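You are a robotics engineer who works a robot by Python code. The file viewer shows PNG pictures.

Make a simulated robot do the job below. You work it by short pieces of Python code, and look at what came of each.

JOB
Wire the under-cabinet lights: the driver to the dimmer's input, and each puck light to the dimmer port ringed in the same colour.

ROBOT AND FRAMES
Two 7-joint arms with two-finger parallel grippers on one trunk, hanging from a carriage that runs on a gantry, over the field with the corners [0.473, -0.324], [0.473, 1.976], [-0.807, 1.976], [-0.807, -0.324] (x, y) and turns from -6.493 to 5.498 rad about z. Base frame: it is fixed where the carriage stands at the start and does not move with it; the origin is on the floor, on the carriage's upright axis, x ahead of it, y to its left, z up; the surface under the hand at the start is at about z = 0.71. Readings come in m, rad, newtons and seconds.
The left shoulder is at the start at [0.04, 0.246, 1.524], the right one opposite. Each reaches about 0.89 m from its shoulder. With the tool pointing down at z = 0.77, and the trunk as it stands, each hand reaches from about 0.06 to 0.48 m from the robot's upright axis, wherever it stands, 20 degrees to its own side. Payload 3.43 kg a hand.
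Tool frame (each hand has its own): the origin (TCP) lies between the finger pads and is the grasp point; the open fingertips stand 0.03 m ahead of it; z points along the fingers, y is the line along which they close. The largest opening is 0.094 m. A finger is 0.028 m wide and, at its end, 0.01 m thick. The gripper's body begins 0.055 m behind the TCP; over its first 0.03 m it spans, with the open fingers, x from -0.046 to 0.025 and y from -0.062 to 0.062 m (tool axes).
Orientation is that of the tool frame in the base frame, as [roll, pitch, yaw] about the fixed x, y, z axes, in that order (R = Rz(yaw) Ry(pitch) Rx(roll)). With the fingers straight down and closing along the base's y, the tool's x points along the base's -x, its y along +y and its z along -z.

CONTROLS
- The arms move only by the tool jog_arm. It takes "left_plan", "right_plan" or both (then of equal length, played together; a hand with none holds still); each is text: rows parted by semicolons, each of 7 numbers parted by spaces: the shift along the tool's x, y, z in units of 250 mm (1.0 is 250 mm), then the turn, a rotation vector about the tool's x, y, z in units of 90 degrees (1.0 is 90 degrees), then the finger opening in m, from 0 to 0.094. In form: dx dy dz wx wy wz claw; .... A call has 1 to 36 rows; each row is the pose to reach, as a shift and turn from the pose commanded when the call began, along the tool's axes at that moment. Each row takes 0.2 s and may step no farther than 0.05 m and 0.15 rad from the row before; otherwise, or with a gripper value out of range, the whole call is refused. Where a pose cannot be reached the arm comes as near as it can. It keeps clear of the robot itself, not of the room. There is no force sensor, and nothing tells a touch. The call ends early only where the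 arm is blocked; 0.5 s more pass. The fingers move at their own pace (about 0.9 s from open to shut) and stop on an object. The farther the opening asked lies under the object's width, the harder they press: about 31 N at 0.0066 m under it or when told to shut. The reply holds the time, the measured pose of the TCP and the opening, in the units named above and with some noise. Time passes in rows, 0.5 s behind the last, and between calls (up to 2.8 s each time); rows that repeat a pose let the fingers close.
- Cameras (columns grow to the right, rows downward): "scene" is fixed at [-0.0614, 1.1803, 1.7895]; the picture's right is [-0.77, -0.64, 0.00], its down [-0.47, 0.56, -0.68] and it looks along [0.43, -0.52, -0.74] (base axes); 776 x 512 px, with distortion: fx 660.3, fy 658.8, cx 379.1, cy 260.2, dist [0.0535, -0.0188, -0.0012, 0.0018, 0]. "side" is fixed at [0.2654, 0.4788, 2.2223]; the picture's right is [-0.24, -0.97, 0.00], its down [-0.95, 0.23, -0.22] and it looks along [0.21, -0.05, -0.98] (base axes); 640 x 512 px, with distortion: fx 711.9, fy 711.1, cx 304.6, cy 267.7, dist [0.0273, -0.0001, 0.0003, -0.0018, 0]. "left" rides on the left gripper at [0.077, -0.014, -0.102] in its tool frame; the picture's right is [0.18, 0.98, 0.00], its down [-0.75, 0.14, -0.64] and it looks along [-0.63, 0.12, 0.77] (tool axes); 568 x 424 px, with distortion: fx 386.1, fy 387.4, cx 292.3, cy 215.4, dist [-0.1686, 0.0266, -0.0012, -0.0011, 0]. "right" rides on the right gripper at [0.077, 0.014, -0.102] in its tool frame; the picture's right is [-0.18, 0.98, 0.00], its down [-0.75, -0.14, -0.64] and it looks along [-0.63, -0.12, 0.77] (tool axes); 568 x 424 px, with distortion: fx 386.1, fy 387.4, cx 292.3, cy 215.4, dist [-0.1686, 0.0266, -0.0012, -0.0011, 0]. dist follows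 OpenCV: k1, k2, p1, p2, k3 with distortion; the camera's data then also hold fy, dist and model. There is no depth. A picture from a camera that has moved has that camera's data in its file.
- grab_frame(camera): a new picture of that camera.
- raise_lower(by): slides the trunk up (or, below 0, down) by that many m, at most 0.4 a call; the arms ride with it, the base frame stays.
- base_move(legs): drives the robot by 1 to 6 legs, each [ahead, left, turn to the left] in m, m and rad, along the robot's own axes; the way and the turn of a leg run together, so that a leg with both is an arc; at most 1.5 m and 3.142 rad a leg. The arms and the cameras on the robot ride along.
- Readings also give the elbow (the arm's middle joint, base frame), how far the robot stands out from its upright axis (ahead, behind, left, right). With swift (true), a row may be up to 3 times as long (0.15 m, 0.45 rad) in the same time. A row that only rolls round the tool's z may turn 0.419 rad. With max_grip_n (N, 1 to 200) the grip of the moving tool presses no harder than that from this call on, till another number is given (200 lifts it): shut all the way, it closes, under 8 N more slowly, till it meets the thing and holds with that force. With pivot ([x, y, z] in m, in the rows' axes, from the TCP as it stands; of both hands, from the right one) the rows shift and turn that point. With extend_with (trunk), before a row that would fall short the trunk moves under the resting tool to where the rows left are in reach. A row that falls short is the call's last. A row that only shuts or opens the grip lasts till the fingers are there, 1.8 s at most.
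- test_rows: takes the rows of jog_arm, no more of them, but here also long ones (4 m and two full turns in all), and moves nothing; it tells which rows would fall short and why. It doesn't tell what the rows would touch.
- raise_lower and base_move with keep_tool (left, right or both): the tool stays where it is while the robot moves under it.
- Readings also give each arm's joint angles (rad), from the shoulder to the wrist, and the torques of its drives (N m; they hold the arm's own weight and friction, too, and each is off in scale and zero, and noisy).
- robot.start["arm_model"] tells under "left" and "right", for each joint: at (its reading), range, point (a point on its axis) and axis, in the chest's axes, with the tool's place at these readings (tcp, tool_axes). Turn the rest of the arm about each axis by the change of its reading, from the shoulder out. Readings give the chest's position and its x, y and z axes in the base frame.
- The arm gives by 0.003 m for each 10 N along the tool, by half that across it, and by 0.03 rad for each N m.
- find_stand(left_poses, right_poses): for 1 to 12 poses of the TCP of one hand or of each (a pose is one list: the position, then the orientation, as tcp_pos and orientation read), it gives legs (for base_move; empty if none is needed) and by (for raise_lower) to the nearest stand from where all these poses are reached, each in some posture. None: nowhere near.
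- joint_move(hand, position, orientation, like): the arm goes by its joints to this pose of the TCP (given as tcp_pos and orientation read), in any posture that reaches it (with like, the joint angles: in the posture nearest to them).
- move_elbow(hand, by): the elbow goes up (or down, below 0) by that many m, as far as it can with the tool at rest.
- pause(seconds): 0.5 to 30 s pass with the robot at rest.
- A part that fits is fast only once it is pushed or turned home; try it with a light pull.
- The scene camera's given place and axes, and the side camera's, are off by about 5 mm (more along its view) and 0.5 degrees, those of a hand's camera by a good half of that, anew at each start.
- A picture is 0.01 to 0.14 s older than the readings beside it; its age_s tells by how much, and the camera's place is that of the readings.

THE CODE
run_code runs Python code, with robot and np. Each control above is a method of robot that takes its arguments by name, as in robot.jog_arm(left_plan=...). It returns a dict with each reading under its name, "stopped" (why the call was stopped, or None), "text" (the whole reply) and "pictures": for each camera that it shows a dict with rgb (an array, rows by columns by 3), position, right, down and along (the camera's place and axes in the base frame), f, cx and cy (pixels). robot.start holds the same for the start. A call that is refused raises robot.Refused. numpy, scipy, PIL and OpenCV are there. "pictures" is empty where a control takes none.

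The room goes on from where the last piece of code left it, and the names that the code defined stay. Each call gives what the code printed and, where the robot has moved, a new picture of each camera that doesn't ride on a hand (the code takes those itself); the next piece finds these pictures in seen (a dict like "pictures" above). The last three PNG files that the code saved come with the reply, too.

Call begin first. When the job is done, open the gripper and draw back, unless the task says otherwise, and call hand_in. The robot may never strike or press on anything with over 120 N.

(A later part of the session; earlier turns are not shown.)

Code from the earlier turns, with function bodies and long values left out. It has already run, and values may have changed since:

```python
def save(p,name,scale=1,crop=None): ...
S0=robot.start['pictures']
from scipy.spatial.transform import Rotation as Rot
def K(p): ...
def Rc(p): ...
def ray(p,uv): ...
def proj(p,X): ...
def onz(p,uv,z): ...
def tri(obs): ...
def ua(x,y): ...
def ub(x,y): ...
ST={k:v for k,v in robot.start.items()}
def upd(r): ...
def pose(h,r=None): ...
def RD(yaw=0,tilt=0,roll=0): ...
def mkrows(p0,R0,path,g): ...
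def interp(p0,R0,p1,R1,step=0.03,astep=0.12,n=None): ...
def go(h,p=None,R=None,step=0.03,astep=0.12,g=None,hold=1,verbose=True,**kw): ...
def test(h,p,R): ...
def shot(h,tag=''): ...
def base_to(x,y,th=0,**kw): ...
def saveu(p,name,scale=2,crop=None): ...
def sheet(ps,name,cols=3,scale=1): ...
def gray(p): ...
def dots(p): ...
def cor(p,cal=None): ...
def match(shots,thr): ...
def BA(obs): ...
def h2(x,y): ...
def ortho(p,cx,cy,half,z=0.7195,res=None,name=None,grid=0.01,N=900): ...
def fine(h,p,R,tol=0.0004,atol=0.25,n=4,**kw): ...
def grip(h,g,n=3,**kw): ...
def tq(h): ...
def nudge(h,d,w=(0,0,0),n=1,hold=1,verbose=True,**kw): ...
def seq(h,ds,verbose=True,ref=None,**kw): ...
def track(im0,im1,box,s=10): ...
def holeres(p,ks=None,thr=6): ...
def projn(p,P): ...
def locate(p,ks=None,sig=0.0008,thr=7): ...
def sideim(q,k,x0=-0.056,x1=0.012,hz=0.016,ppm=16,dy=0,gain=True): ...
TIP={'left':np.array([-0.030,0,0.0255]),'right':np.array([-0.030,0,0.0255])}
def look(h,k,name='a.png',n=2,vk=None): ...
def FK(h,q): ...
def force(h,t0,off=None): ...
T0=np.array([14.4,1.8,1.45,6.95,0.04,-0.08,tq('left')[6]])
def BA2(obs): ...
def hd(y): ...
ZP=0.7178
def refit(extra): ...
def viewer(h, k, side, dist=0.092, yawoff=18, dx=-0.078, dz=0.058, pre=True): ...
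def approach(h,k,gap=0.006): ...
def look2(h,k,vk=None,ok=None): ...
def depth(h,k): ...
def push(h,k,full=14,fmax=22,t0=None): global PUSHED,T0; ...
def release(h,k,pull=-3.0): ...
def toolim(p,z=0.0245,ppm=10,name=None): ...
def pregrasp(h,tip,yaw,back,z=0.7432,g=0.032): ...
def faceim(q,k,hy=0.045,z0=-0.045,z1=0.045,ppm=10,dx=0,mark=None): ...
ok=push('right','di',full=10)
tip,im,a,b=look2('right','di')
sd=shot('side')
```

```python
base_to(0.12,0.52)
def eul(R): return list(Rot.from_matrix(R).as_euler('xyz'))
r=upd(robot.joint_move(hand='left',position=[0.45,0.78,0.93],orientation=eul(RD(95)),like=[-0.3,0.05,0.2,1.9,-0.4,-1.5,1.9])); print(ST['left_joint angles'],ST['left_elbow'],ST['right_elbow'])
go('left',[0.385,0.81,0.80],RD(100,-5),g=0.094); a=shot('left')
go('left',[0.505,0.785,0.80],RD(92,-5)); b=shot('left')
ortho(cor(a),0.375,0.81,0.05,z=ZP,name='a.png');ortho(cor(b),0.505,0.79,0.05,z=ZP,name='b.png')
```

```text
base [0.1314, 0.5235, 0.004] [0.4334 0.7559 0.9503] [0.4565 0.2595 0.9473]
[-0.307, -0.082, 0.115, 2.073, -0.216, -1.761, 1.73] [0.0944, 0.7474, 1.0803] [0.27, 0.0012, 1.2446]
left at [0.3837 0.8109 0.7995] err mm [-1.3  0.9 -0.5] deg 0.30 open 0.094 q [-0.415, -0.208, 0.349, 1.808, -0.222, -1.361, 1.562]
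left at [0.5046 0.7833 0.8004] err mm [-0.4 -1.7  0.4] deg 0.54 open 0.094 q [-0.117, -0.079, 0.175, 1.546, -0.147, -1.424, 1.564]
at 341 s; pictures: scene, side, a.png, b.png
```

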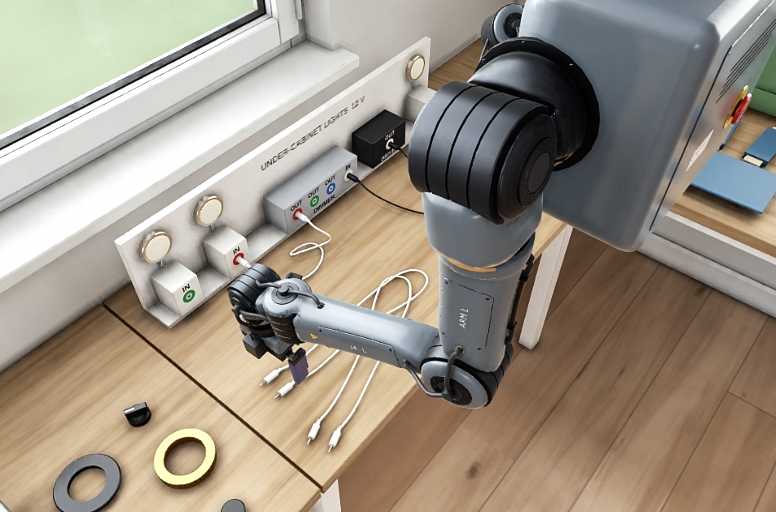

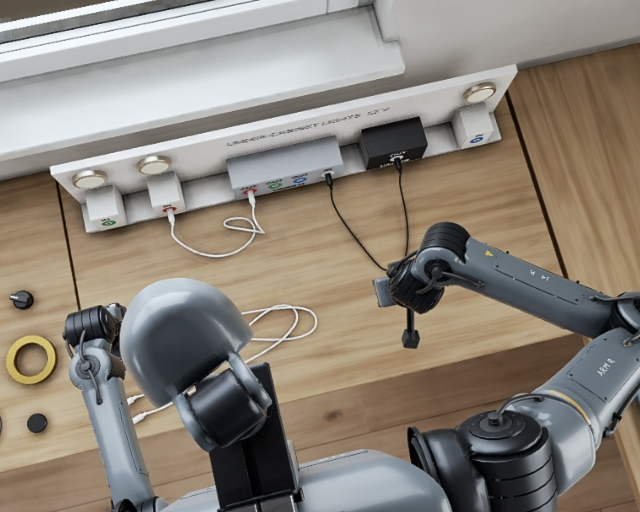

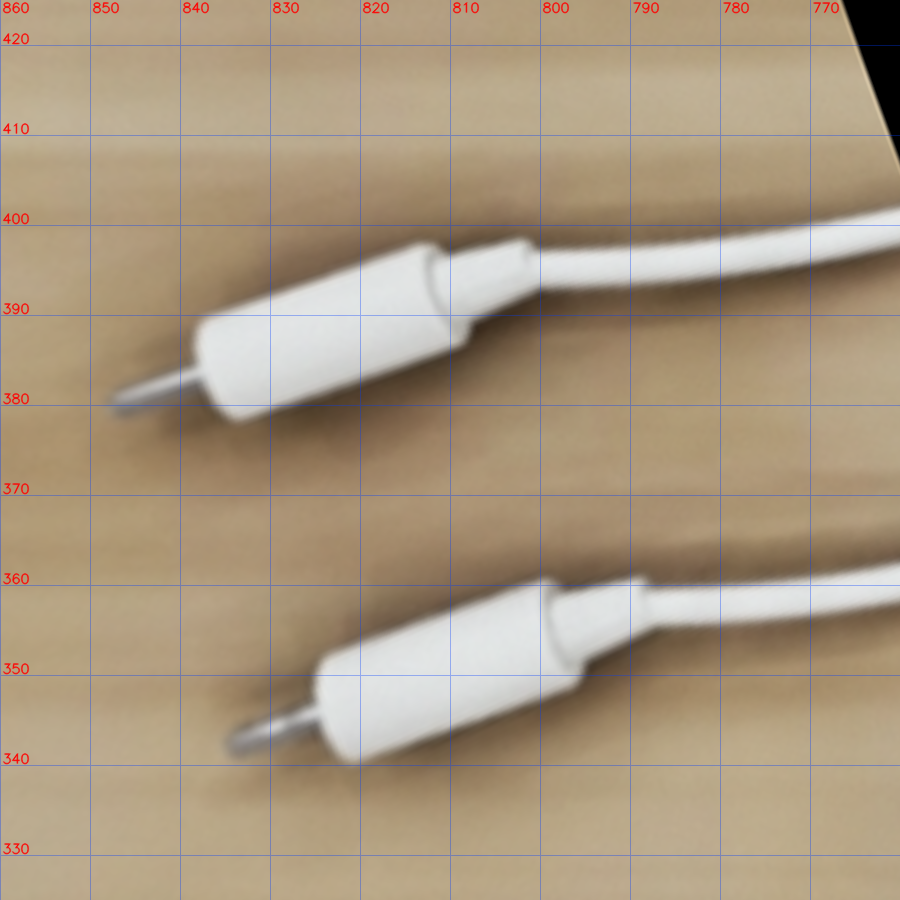

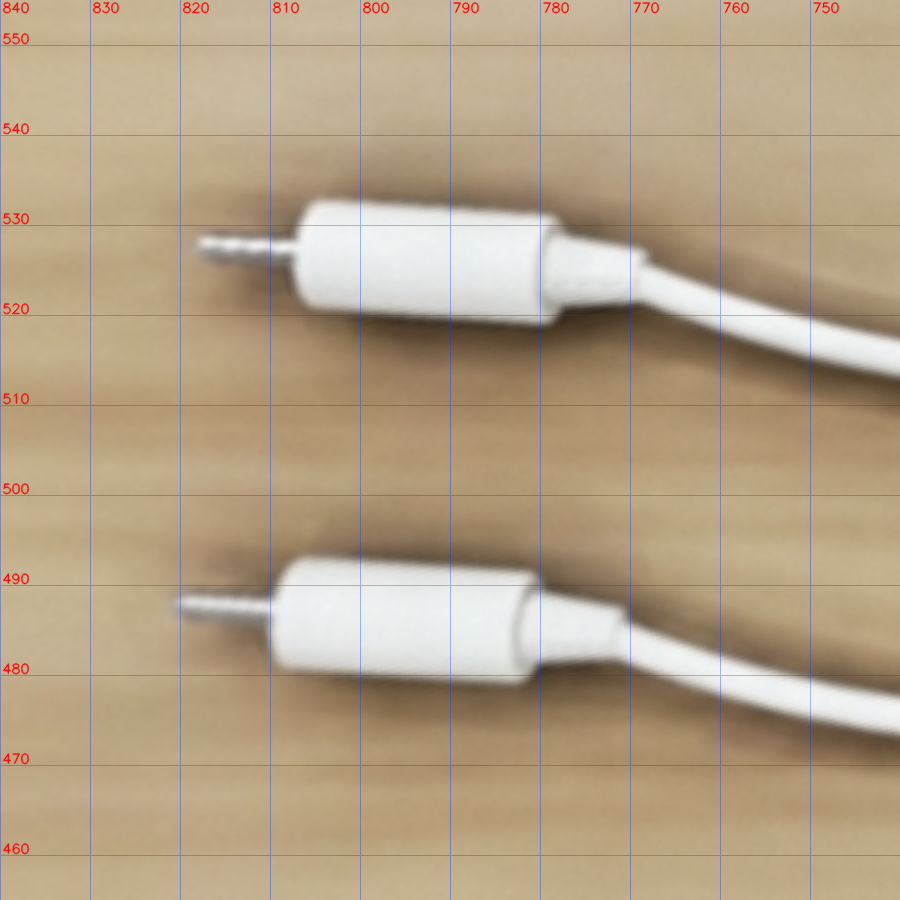

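```python
go('left',[0.39,0.817,0.80],RD(108),g=0.03)
P,R=pregrasp('left',(0.380,0.848),108,0.031,z=0.7432,g=0.030)
grip('left',0.0)
go('left',P+[0,0,0.02],R,step=0.01)
Q=np.array([0.447,0.828,0.7436]);R2=RD(96)
go('left',Q+[0,0,0.02],R2,step=0.01)
go('left',Q,R2,step=0.005)
grip('left',0.028)
go('left',Q+[0,0,0.05],R2,step=0.015)
go('left',[0.48,0.785,0.80],RD(88),g=0.06); a=shot('left'); save(a,'b.png',2)
ortho(cor(a),0.47,0.80,0.06,z=ZP,name='c.png')
```

```text
left at [0.3924 0.819  0.7996] err mm [ 2.4  2.  -0.4] deg 0.36 open 0.0296 q [-0.431, -0.075, 0.195, 1.801, -0.091, -1.361, 1.765]
left at [0.3901 0.8175 0.7775] err mm [ 0.5 -1.  -0.7] deg 0.48 open 0.0296 q [-0.419, -0.066, 0.19, 1.73, -0.084, -1.304, 1.756]
left at [0.3896 0.8183 0.7552] err mm [ 0.  -0.2  0. ] deg 0.25 open 0.0296 q [-0.396, -0.049, 0.173, 1.646, -0.058, -1.251, 1.759]
left at [0.389  0.8182 0.744 ] err mm [-0.6 -0.3  0.8] deg 0.30 open 0.0296 q [-0.382, -0.056, 0.188, 1.602, -0.066, -1.216, 1.751]
F [-0.0554 -0.2615  0.6286]
left opening 0.0107 [0.389  0.8181 0.744 ]
left at [0.3889 0.8184 0.7631] err mm [-0.7 -0.1 -0.1] deg 0.29 open 0.0107 q [-0.403, -0.054, 0.176, 1.674, -0.052, -1.269, 1.751]
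left at [0.4479 0.829  0.7621] err mm [ 0.9  1.  -1.5] deg 0.25 open 0.0107 q [-0.246, -0.007, 0.182, 1.546, -0.148, -1.304, 1.632]
left at [0.4473 0.827  0.7448] err mm [ 0.3 -1.   1.2] deg 0.34 open 0.0107 q [-0.232, 0.003, 0.162, 1.482, -0.124, -1.248, 1.634]
left opening 0.0274 [0.4472 0.827  0.7447]
left at [0.4461 0.8282 0.7947] err mm [-0.9  0.2  1.1] deg 0.34 open 0.0274 q [-0.281, -0.028, 0.194, 1.674, -0.138, -1.388, 1.616]
left at [0.4788 0.7847 0.7988] err mm [-1.2 -0.3 -1.2] deg 0.29 open 0.0597 q [-0.199, 0.01, 0.051, 1.614, -0.127, -1.417, 1.607]
at 354 s; pictures: scene, side, a.png, b.png, c.png
```

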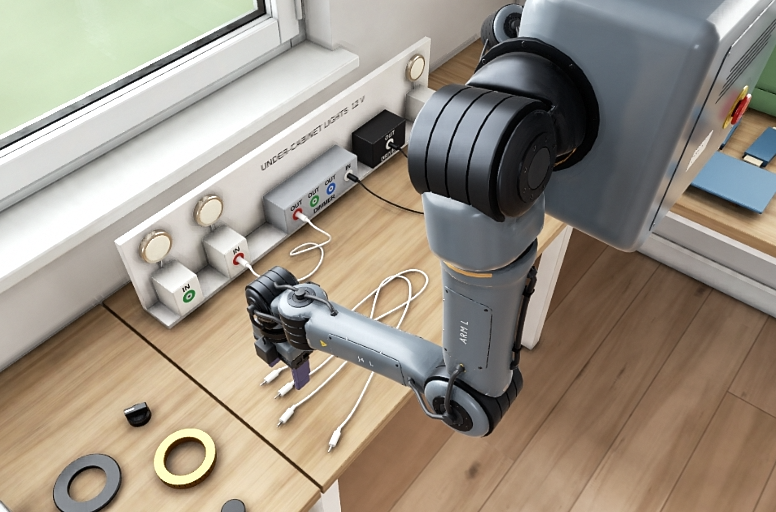

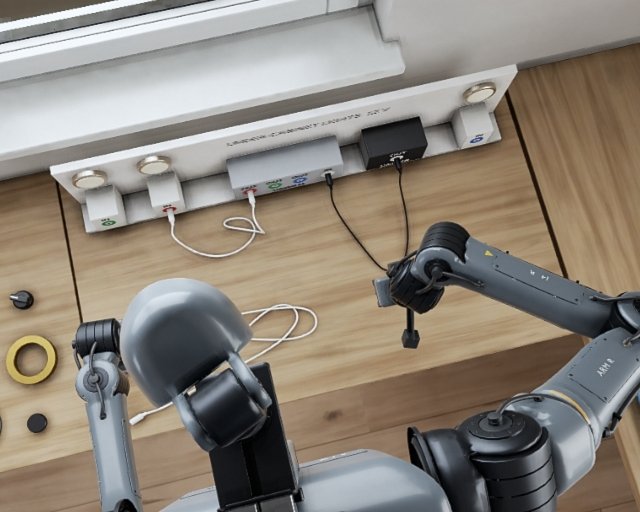

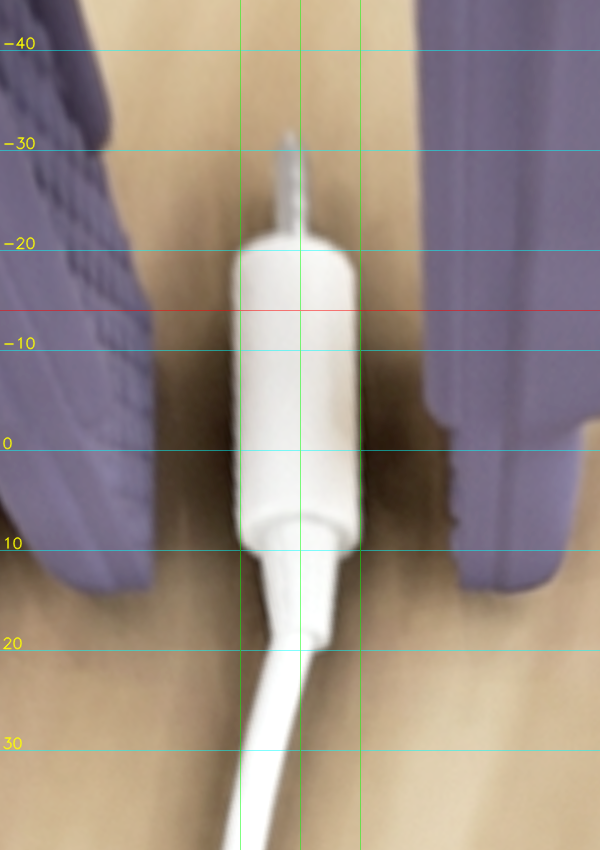

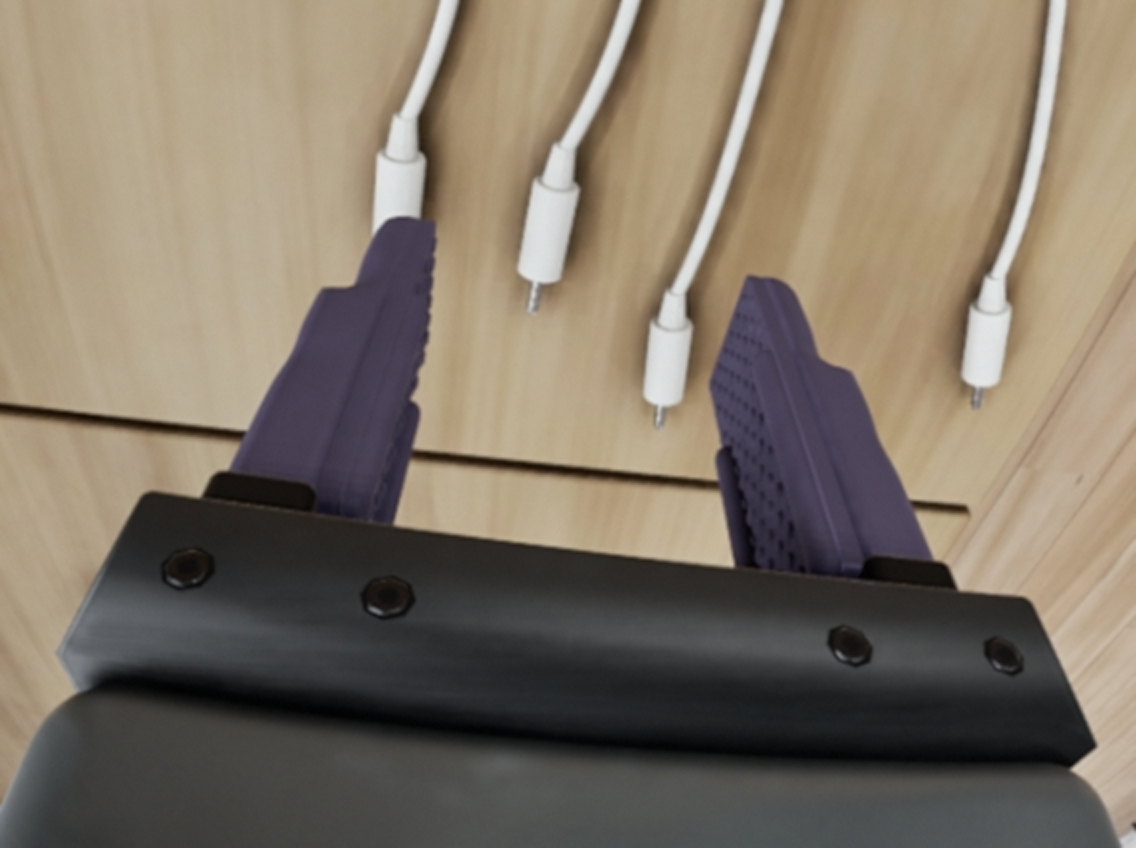

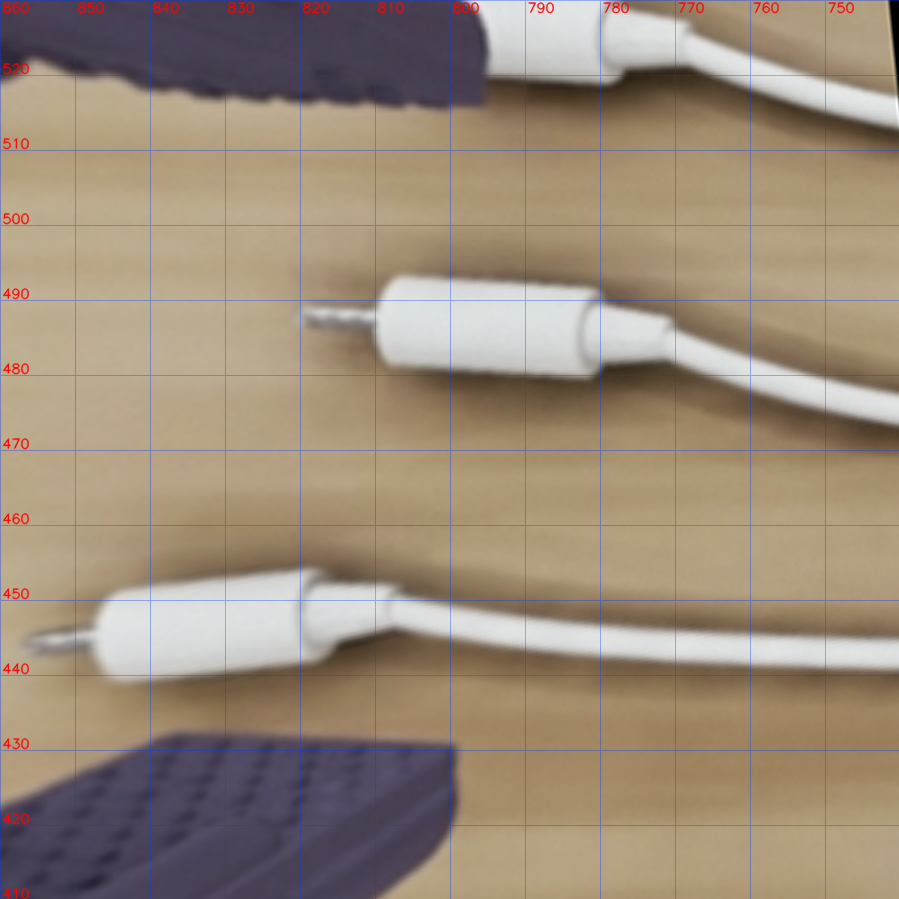

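```python
P,R=pregrasp('left',(0.4878,0.8205),86,0.031,z=0.7432,g=0.030)
grip('left',0.0)
go('left',P+[0,-0.002,0.03],R,step=0.01)
go('left',P+[-0.02,-0.012,0.08],RD(90),step=0.01)
Q=np.array([0.396,0.786,0.7434]);R2=RD(98)
go('left',Q+[-0.012,-0.012,0.075],R2,step=0.01)
go('left',Q+[0,0,0.02],R2,step=0.01)
go('left',Q,R2,step=0.005)
grip('left',0.028)
go('left',Q+[0,0,0.05],R2,step=0.015)
go('left',[0.46,0.60,0.88],RD(90,-15),g=0.094); a=shot('left'); save(a,'b.png',2)
```

```text
left at [0.4866 0.7892 0.7785] err mm [ 1.  -0.4  0.3] deg 0.23 open 0.0294 q [-0.161, 0.019, 0.054, 1.518, -0.136, -1.361, 1.581]
left at [0.4871 0.7904 0.7565] err mm [1.5 0.8 1.3] deg 0.23 open 0.0294 q [-0.14, 0.037, 0.04, 1.433, -0.157, -1.295, 1.614]
left at [0.4841 0.7893 0.7424] err mm [-1.5 -0.3 -0.8] deg 0.48 open 0.0294 q [-0.133, 0.035, 0.04, 1.384, -0.152, -1.248, 1.607]
F [-0.3282 -0.0894  0.6282]
left opening 0.0106 [0.4842 0.7893 0.7425]
left at [0.4867 0.7872 0.7733] err mm [ 1.1 -0.4  0.1] deg 0.13 open 0.0106 q [-0.159, 0.026, 0.045, 1.503, -0.152, -1.344, 1.604]
left at [0.4635 0.7768 0.8221] err mm [-2.1 -0.8 -1.1] deg 0.48 open 0.0106 q [-0.26, 0.009, 0.024, 1.735, -0.099, -1.477, 1.651]
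left at [0.3848 0.7756 0.82  ] err mm [0.8 1.6 1.6] deg 0.43 open 0.0106 q [-0.485, 0.002, 0.012, 1.89, -0.019, -1.403, 1.709]
left at [0.3964 0.785  0.7622] err mm [ 0.4 -1.  -1.2] deg 0.39 open 0.0106 q [-0.403, 0.0, 0.049, 1.669, -0.073, -1.26, 1.731]
left at [0.3975 0.7847 0.7422] err mm [ 1.5 -1.3 -1.2] deg 0.50 open 0.0106 q [-0.374, 0.003, 0.045, 1.592, -0.063, -1.223, 1.726]
left opening 0.0277 [0.3976 0.7847 0.7423]
left at [0.3939 0.7879 0.795 ] err mm [-2.1  1.9  1.6] deg 0.15 open 0.0277 q [-0.44, -0.007, 0.056, 1.789, -0.059, -1.347, 1.712]
left at [0.4531 0.6247 0.8678] err mm [ -6.9  24.7 -12.2] deg 2.21 open 0.0937 q [-0.145, -0.194, 0.101, 1.705, -1.414, -1.517, 2.871]
at 372 s; pictures: scene, side, a.png, b.png
```

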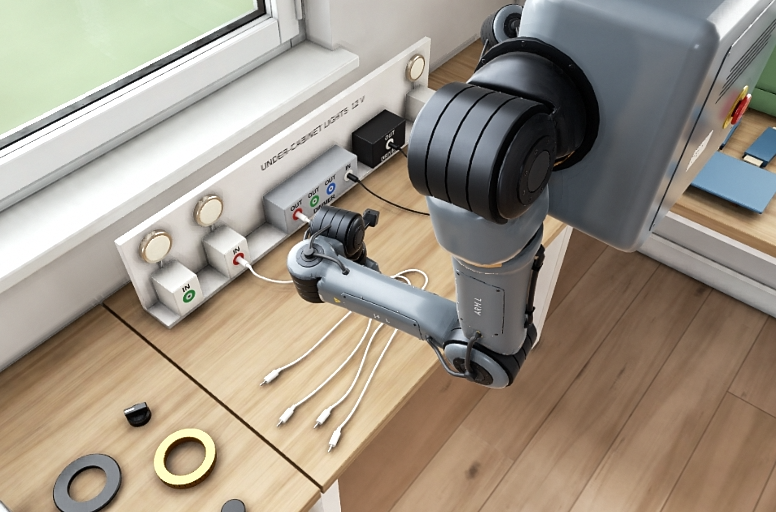

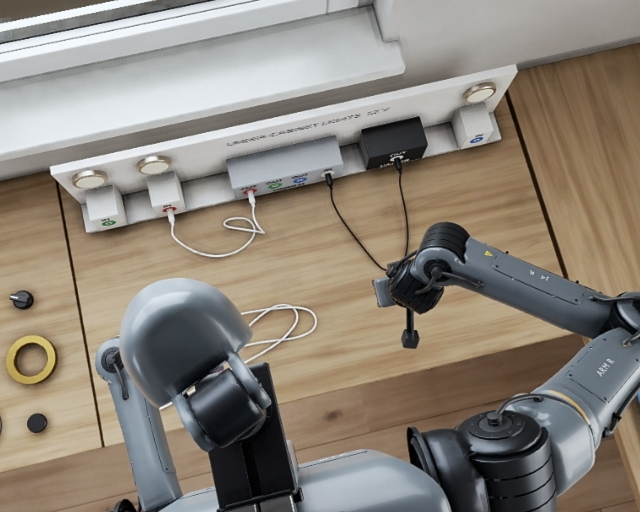

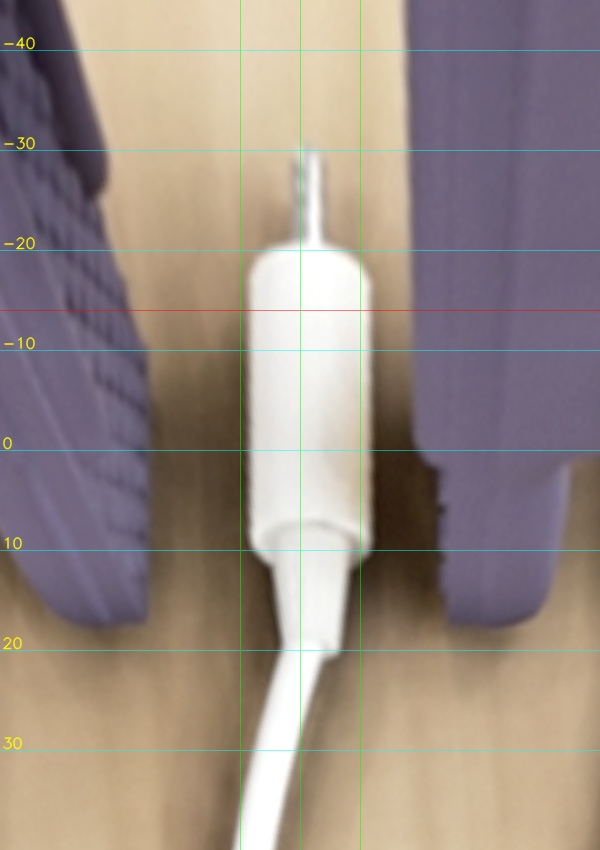

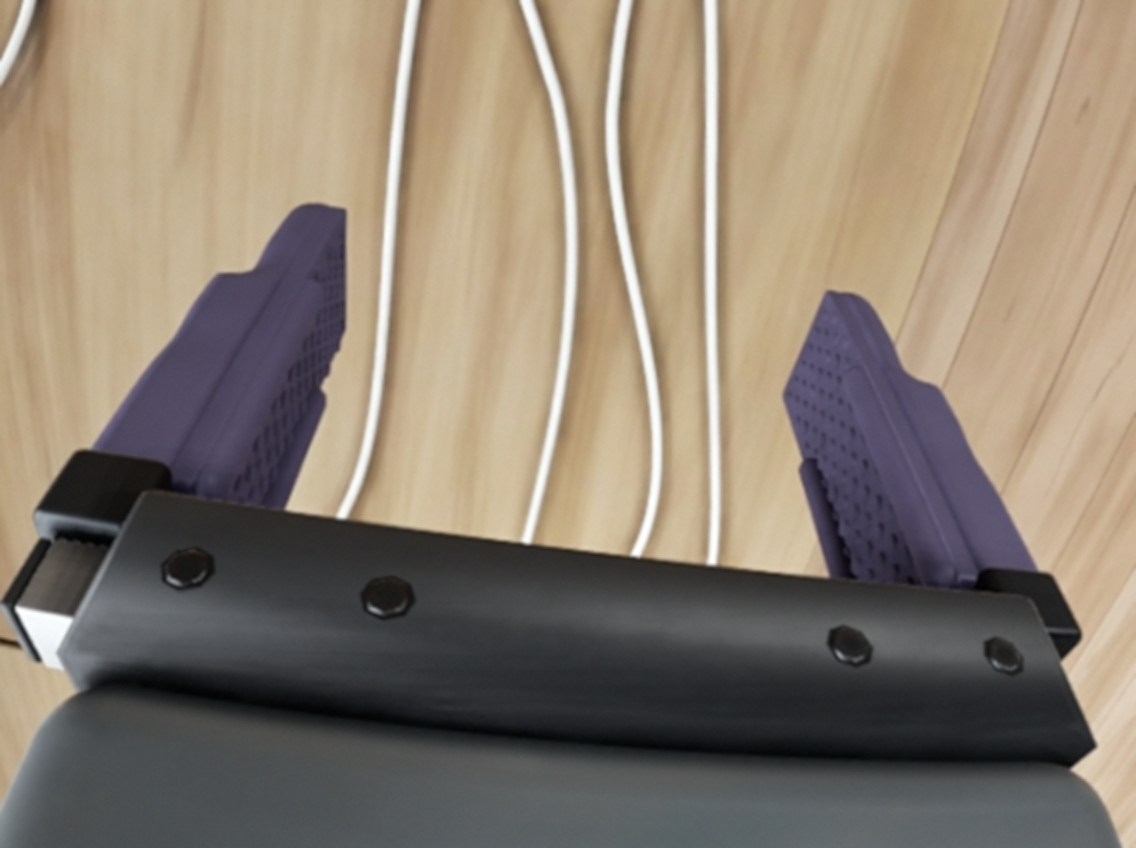

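```python
print(onz(S0['scene'],(515,12),0.712),onz(S0['scene'],(720,105),0.712),onz(S0['scene'],(760,120),0.712))
go('left',[0.45,0.80,0.85],RD(96),g=0.06)
r=upd(robot.joint_move(hand='right',position=[0.48,0.26,0.95],orientation=eul(RD(20,20)),like=[-0.2,0.2,-0.3,1.9,0,-1.3,0.2])); print(ST['right_joint angles'],ST['right_elbow'])
go('left',[0.447,0.82,0.80],RD(96)); a=shot('left')
ortho(cor(a),0.447,0.83,0.05,z=ZP,name='b.png')
P,R=pregrasp('left',(0.4442,0.857),96,0.0315,z=0.7430,g=0.030)
```

```text
[ 0.9516 -0.7429  0.712 ] [ 0.2253 -0.6381  0.712 ] [ 0.1172 -0.6347  0.712 ]
left at [0.4519 0.6352 0.8682] err mm [   1.9 -164.8   18.2] deg 13.16 open 0.06 q [-0.145, -0.206, 0.145, 1.709, -1.428, -1.539, 2.847]
[-0.145, 0.761, -0.222, 2.108, -1.197, -0.908, 1.445] [0.1589, 0.0481, 1.1636]
left at [0.4458 0.82   0.7985] err mm [-1.2  0.  -1.5] deg 0.35 open 0.06 q [-0.218, 0.194, 0.117, 1.611, -0.932, -1.306, 2.517]
left at [0.4491 0.8245 0.7786] err mm [ 1.6 -1.2  0.6] deg 0.28 open 0.0301 q [-0.202, 0.25, 0.045, 1.538, -0.841, -1.23, 2.485]
left at [0.4467 0.8269 0.7553] err mm [-0.8  1.2  0.3] deg 0.34 open 0.0301 q [-0.185, 0.279, -0.014, 1.459, -0.756, -1.166, 2.452]
left at [0.4471 0.8257 0.7433] err mm [-0.4  0.   0.3] deg 0.34 open 0.0301 q [-0.171, 0.291, -0.052, 1.415, -0.703, -1.131, 2.433]
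F [ 0.19   -0.0436 -0.6667]
at 380 s; pictures: scene, side, b.png, a.png
```

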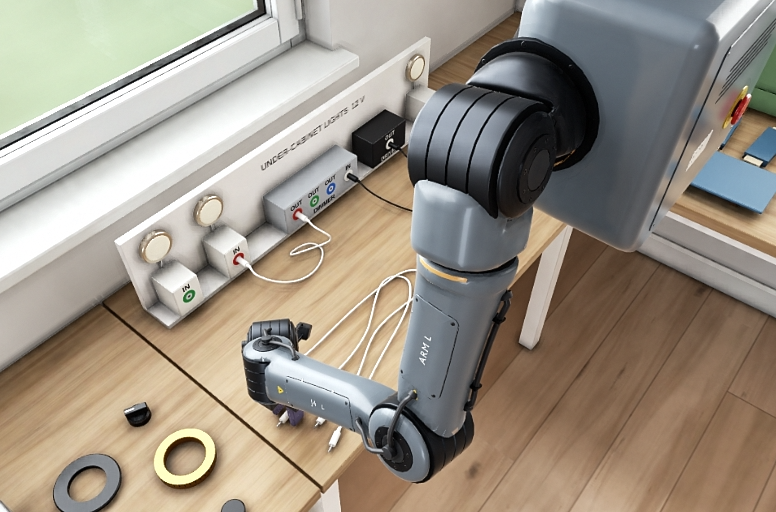

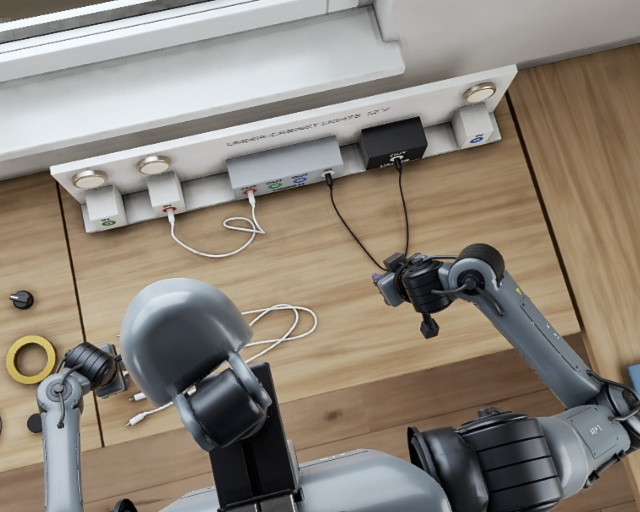

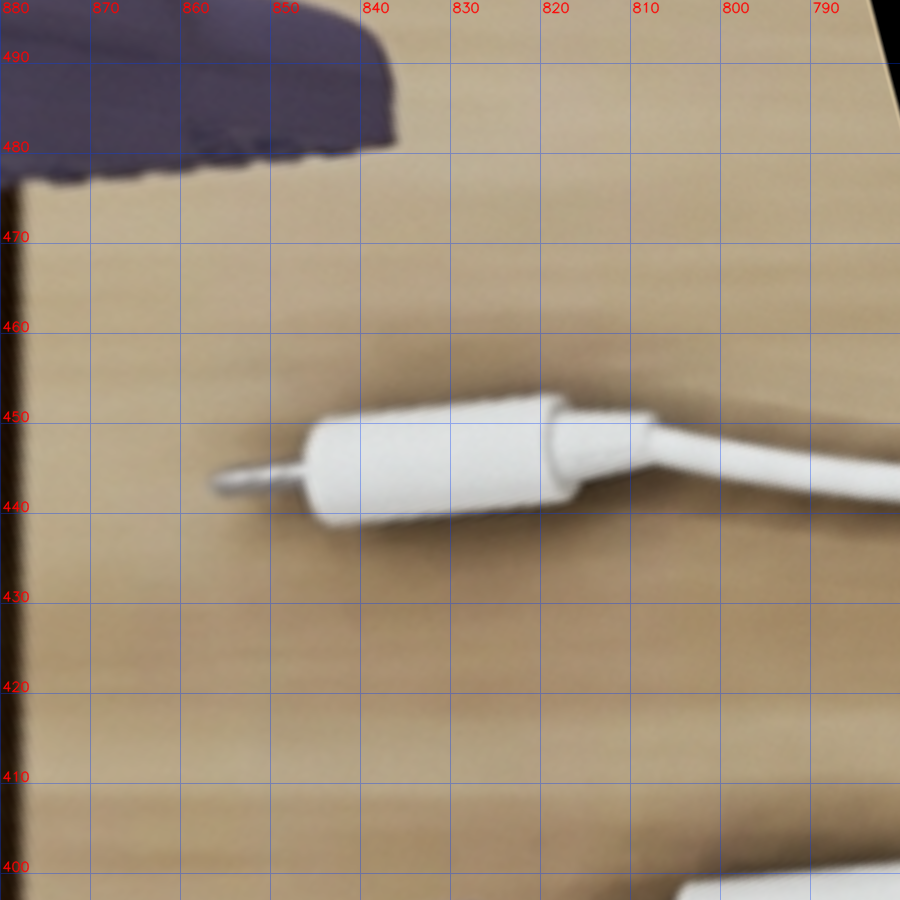

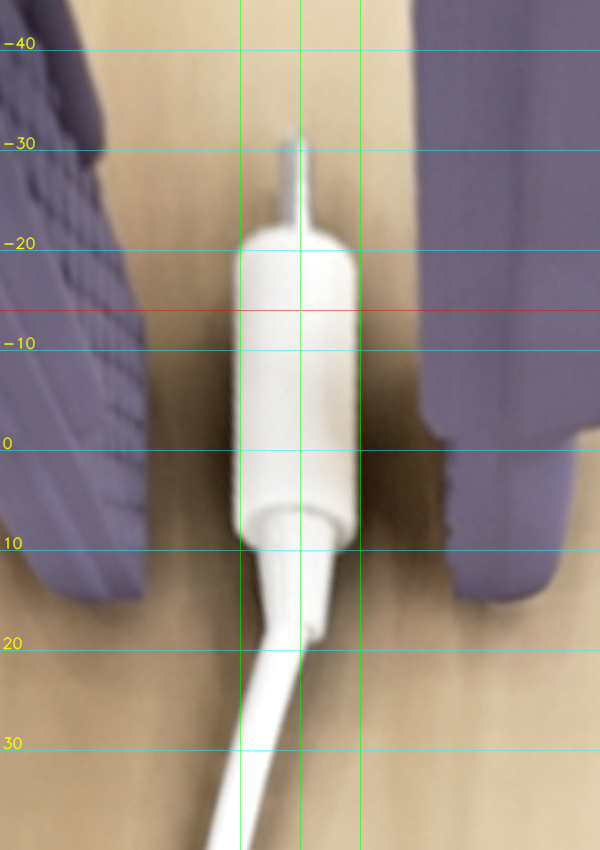

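```python
_go=go
def go(h,p=None,R=None,**kw):
    r=_go(h,p,R,**kw)
    if p is not None and np.linalg.norm(pose(h)[0]-np.array(p))>0.009: print(r['text']); raise RuntimeError('fell short')
    return r
grip('left',0.0)
TIP['left']=np.array([-0.032,0,0.0255])
go('left',P+[0,-0.002,0.03],R,step=0.01)
go('left',[0.48,0.79,0.86],RD(88),step=0.015,astep=0.08)
go('left',[0.58,0.74,0.90],RD(65),step=0.015,astep=0.08)
go('left',[0.62,0.64,0.90],RD(45),step=0.015,astep=0.08)
base_to(0.2,0.25,keep_tool='left')
a=shot('left');save(a,'a.png',2)
```

```text
left opening 0.0105 [0.4473 0.8254 0.7421]
left at [0.4468 0.8243 0.7736] err mm [-0.7  0.6  0.6] deg 0.33 open 0.0105 q [-0.197, 0.257, 0.033, 1.522, -0.838, -1.22, 2.498]
left at [0.4806 0.7893 0.8618] err mm [ 0.6 -0.7  1.8] deg 0.33 open 0.0105 q [-0.101, -0.077, 0.325, 1.709, -1.173, -1.616, 2.37]
left at [0.5812 0.7401 0.8984] err mm [ 1.2  0.1 -1.6] deg 0.12 open 0.0105 q [0.183, -0.115, 0.244, 1.489, -1.145, -1.738, 2.051]
left at [0.6212 0.6423 0.901 ] err mm [1.2 2.3 1. ] deg 0.17 open 0.0105 q [0.34, -0.091, -0.061, 1.26, -1.101, -1.644, 1.972]
base [0.1902, 0.2496, -0.007] [0.6205 0.6378 0.9014] [ 0.5422 -0.019   0.9492]
at 395 s; pictures: scene, side, a.png
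```

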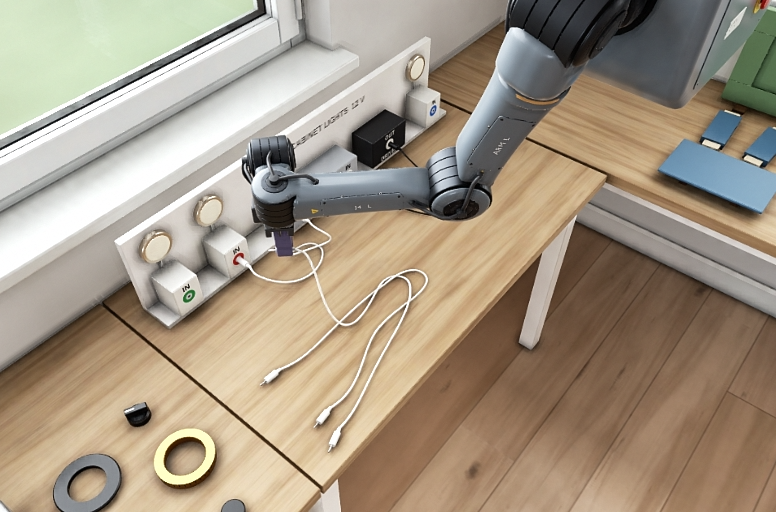

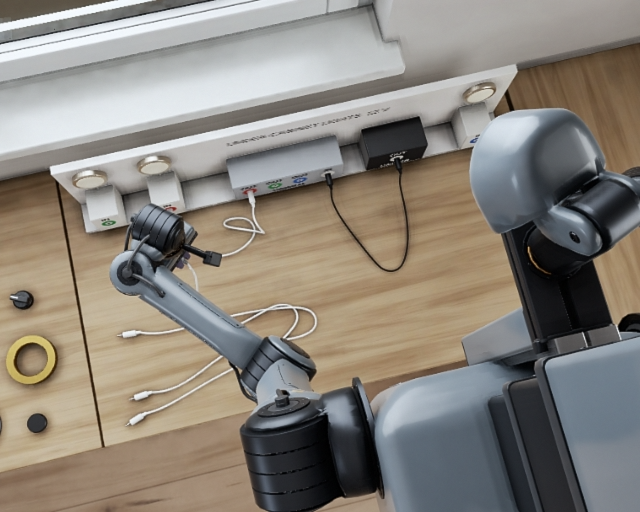

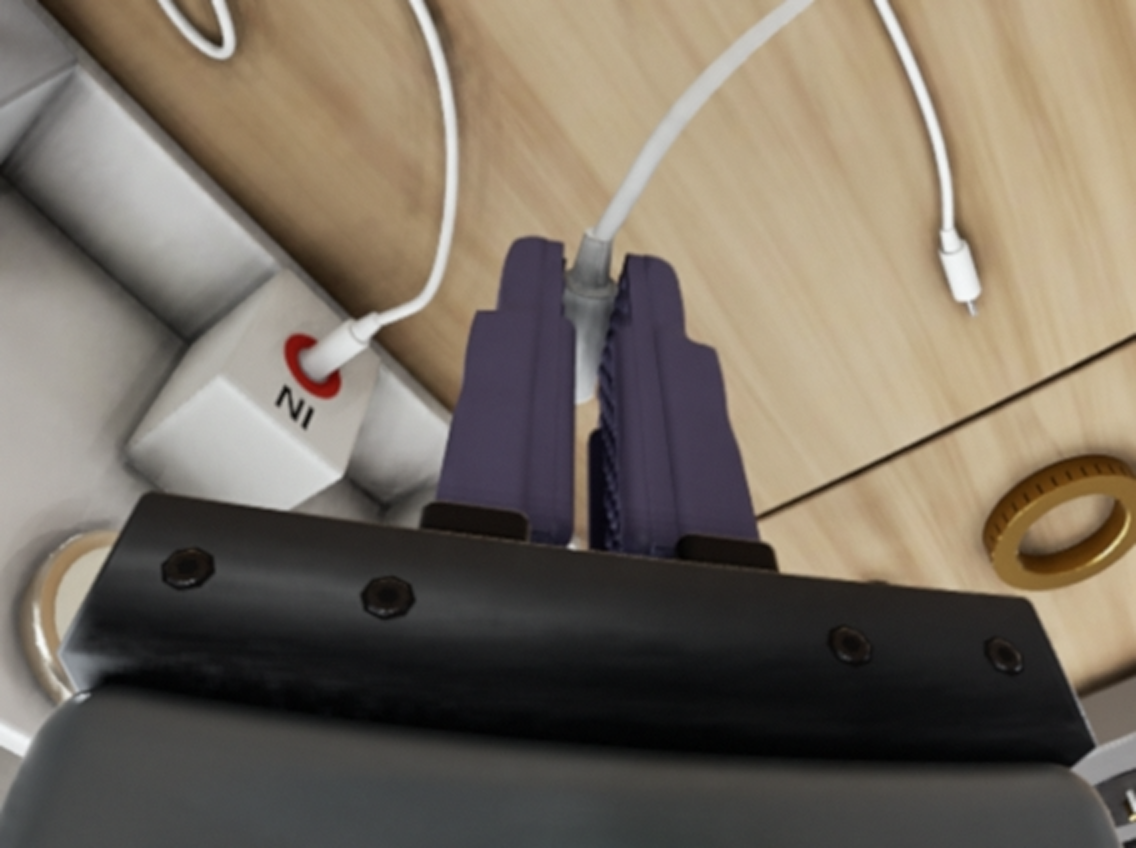

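```python
base_to(0.26,0.3,keep_tool='left')
go('left',[0.70,0.68,0.955],RD(35),step=0.015,astep=0.08)
sc=shot('scene'); save(sc,'a.png',3,(200,160,460,460))
go('left',[0.70,0.55,0.99],RD(15),step=0.015,astep=0.08)
sc=shot('scene'); save(sc,'b.png',3,(200,160,460,460))
```

```text
base [0.2321, 0.2805, -0.002] [0.6204 0.6376 0.9012] [0.5845 0.0127 0.95  ]
left at [0.6989 0.6798 0.9555] err mm [-1.1 -0.2  0.5] deg 0.16 open 0.0105 q [0.367, -0.08, 0.761, 1.51, -1.101, -1.913, 0.981]
left at [0.7008 0.5505 0.9892] err mm [ 0.8  0.5 -0.8] deg 0.24 open 0.0105 q [0.216, -0.19, 0.365, 1.742, -0.698, -1.97, 0.6]
at 401 s; pictures: scene, side, a.png, b.png
```

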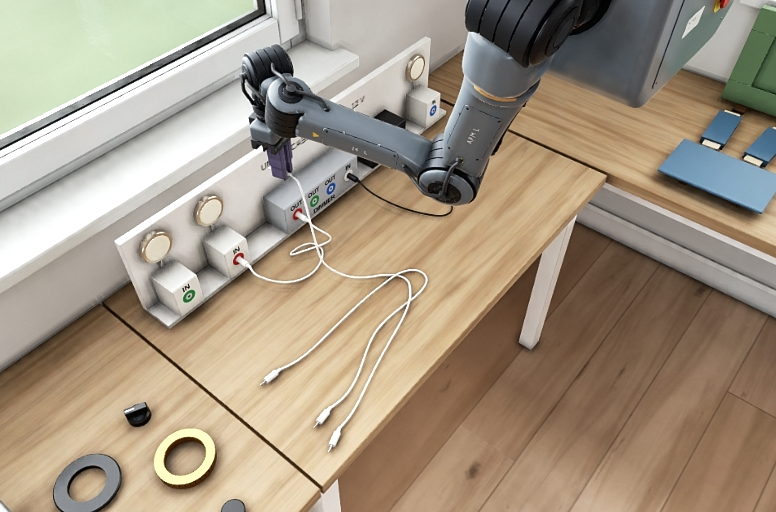

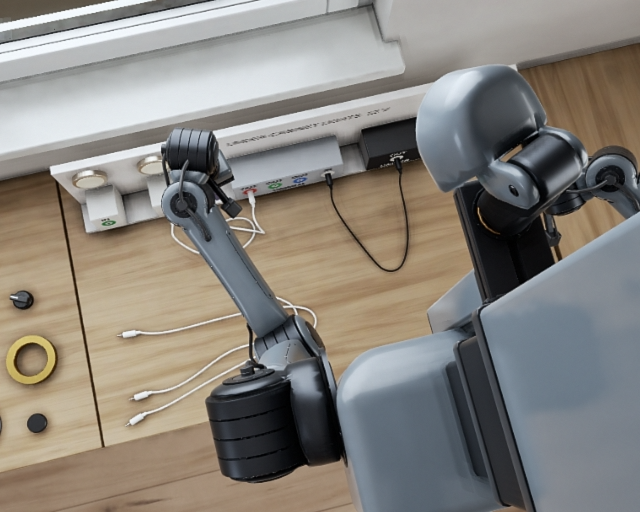

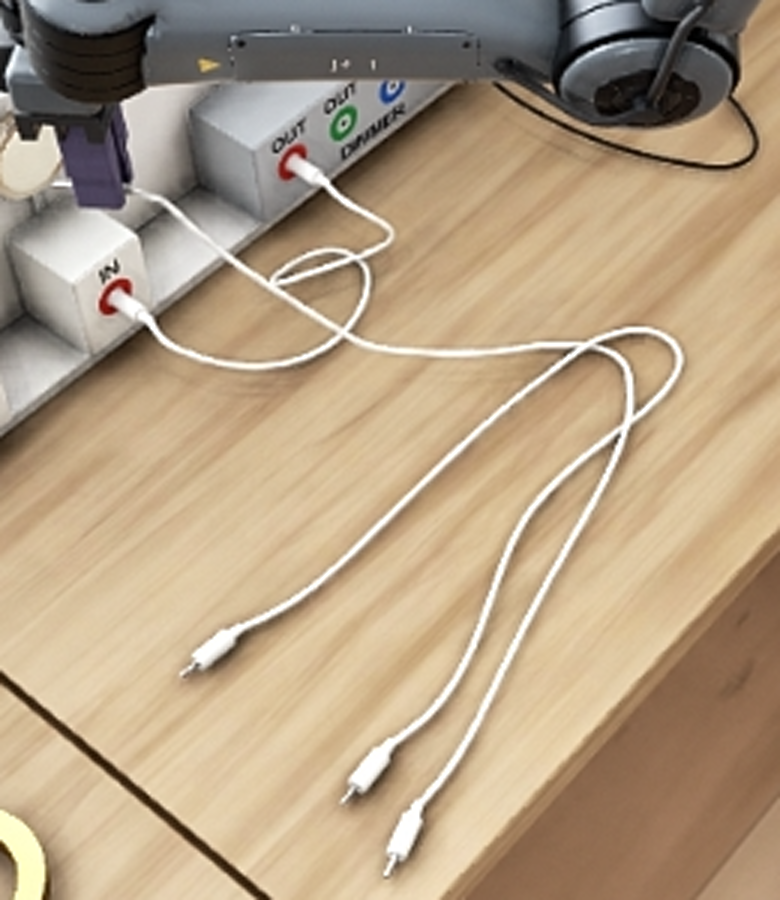

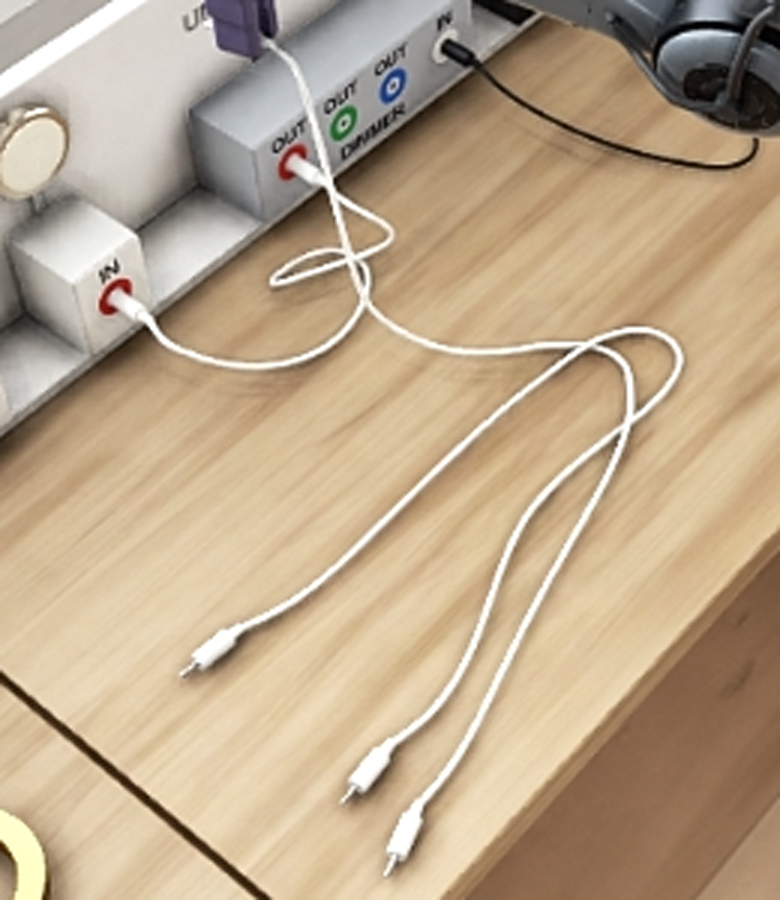

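```python
go('left',[0.665,0.56,0.89],RD(5),step=0.015,astep=0.08)
go('left',[0.68,0.46,0.84],RD(0),step=0.015,astep=0.08)
go('left',[0.70,0.421,0.80],RD(0),step=0.015,astep=0.08)
base_to(0.27,0.195,keep_tool='left')
go('right',[0.60,0.12,0.93],RD(60,40),g=0.094)
viewer('right','dg',-1)
approach('left','dg',gap=0.005)
tip,im,a,b=look2('left','dg'); saveu(b,'b.png',2)
```

```text
left at [0.6656 0.5589 0.8898] err mm [ 0.6 -1.1 -0.2] deg 0.29 open 0.0105 q [0.059, -0.066, 0.305, 1.616, -0.77, -1.688, 0.555]
left at [0.6816 0.4595 0.8397] err mm [ 1.6 -0.5 -0.3] deg 0.54 open 0.0105 q [0.108, 0.028, -0.079, 1.414, -0.63, -1.506, 0.719]
left at [0.6967 0.4227 0.8   ] err mm [-3.3  1.7  0. ] deg 0.32 open 0.0105 q [0.215, 0.051, -0.262, 1.187, -0.508, -1.353, 0.749]
base [0.2719, 0.1938, -0.002] [0.6964 0.4197 0.799 ] [ 0.6216 -0.0742  0.9502]
right at [0.6001 0.1214 0.9281] err mm [ 0.1  1.4 -1.9] deg 0.34 open 0.0939 q [-0.136, 0.581, -0.548, 2.028, -0.71, -0.668, 0.49]
right at [0.6614 0.2903 0.8641] err mm [-0.5  1.   3.6] deg 0.42 open 0.0939 q [0.188, 0.171, -0.785, 1.415, -0.625, -0.527, 0.176]
right at [0.6823 0.3277 0.8182] err mm [ 0.4 -1.6 -2.3] deg 0.41 open 0.0939 q [0.284, 0.028, -0.838, 1.096, -0.525, -0.421, 0.07]
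left at [0.7159 0.4207 0.7868] err mm [ 1.  -0.6 -1.2] deg 0.32 open 0.0105 q [0.136, 0.127, -0.099, 1.239, -0.593, -1.325, 0.667]
left at [0.7218 0.4204 0.7889] err mm [-1.1 -0.9  0.9] deg 0.21 open 0.0105 q [0.152, 0.124, -0.094, 1.222, -0.595, -1.318, 0.66]
own: tip-hole mm [-5.88 -1.46  1.26] corr [ 0.2 -0.5  0.3] ['db'] | viewer [ 0.8 -0.3  0.5] | rot [-0.21 -0.06  0.02]
at 417 s; pictures: scene, side, a.png, b.png
```

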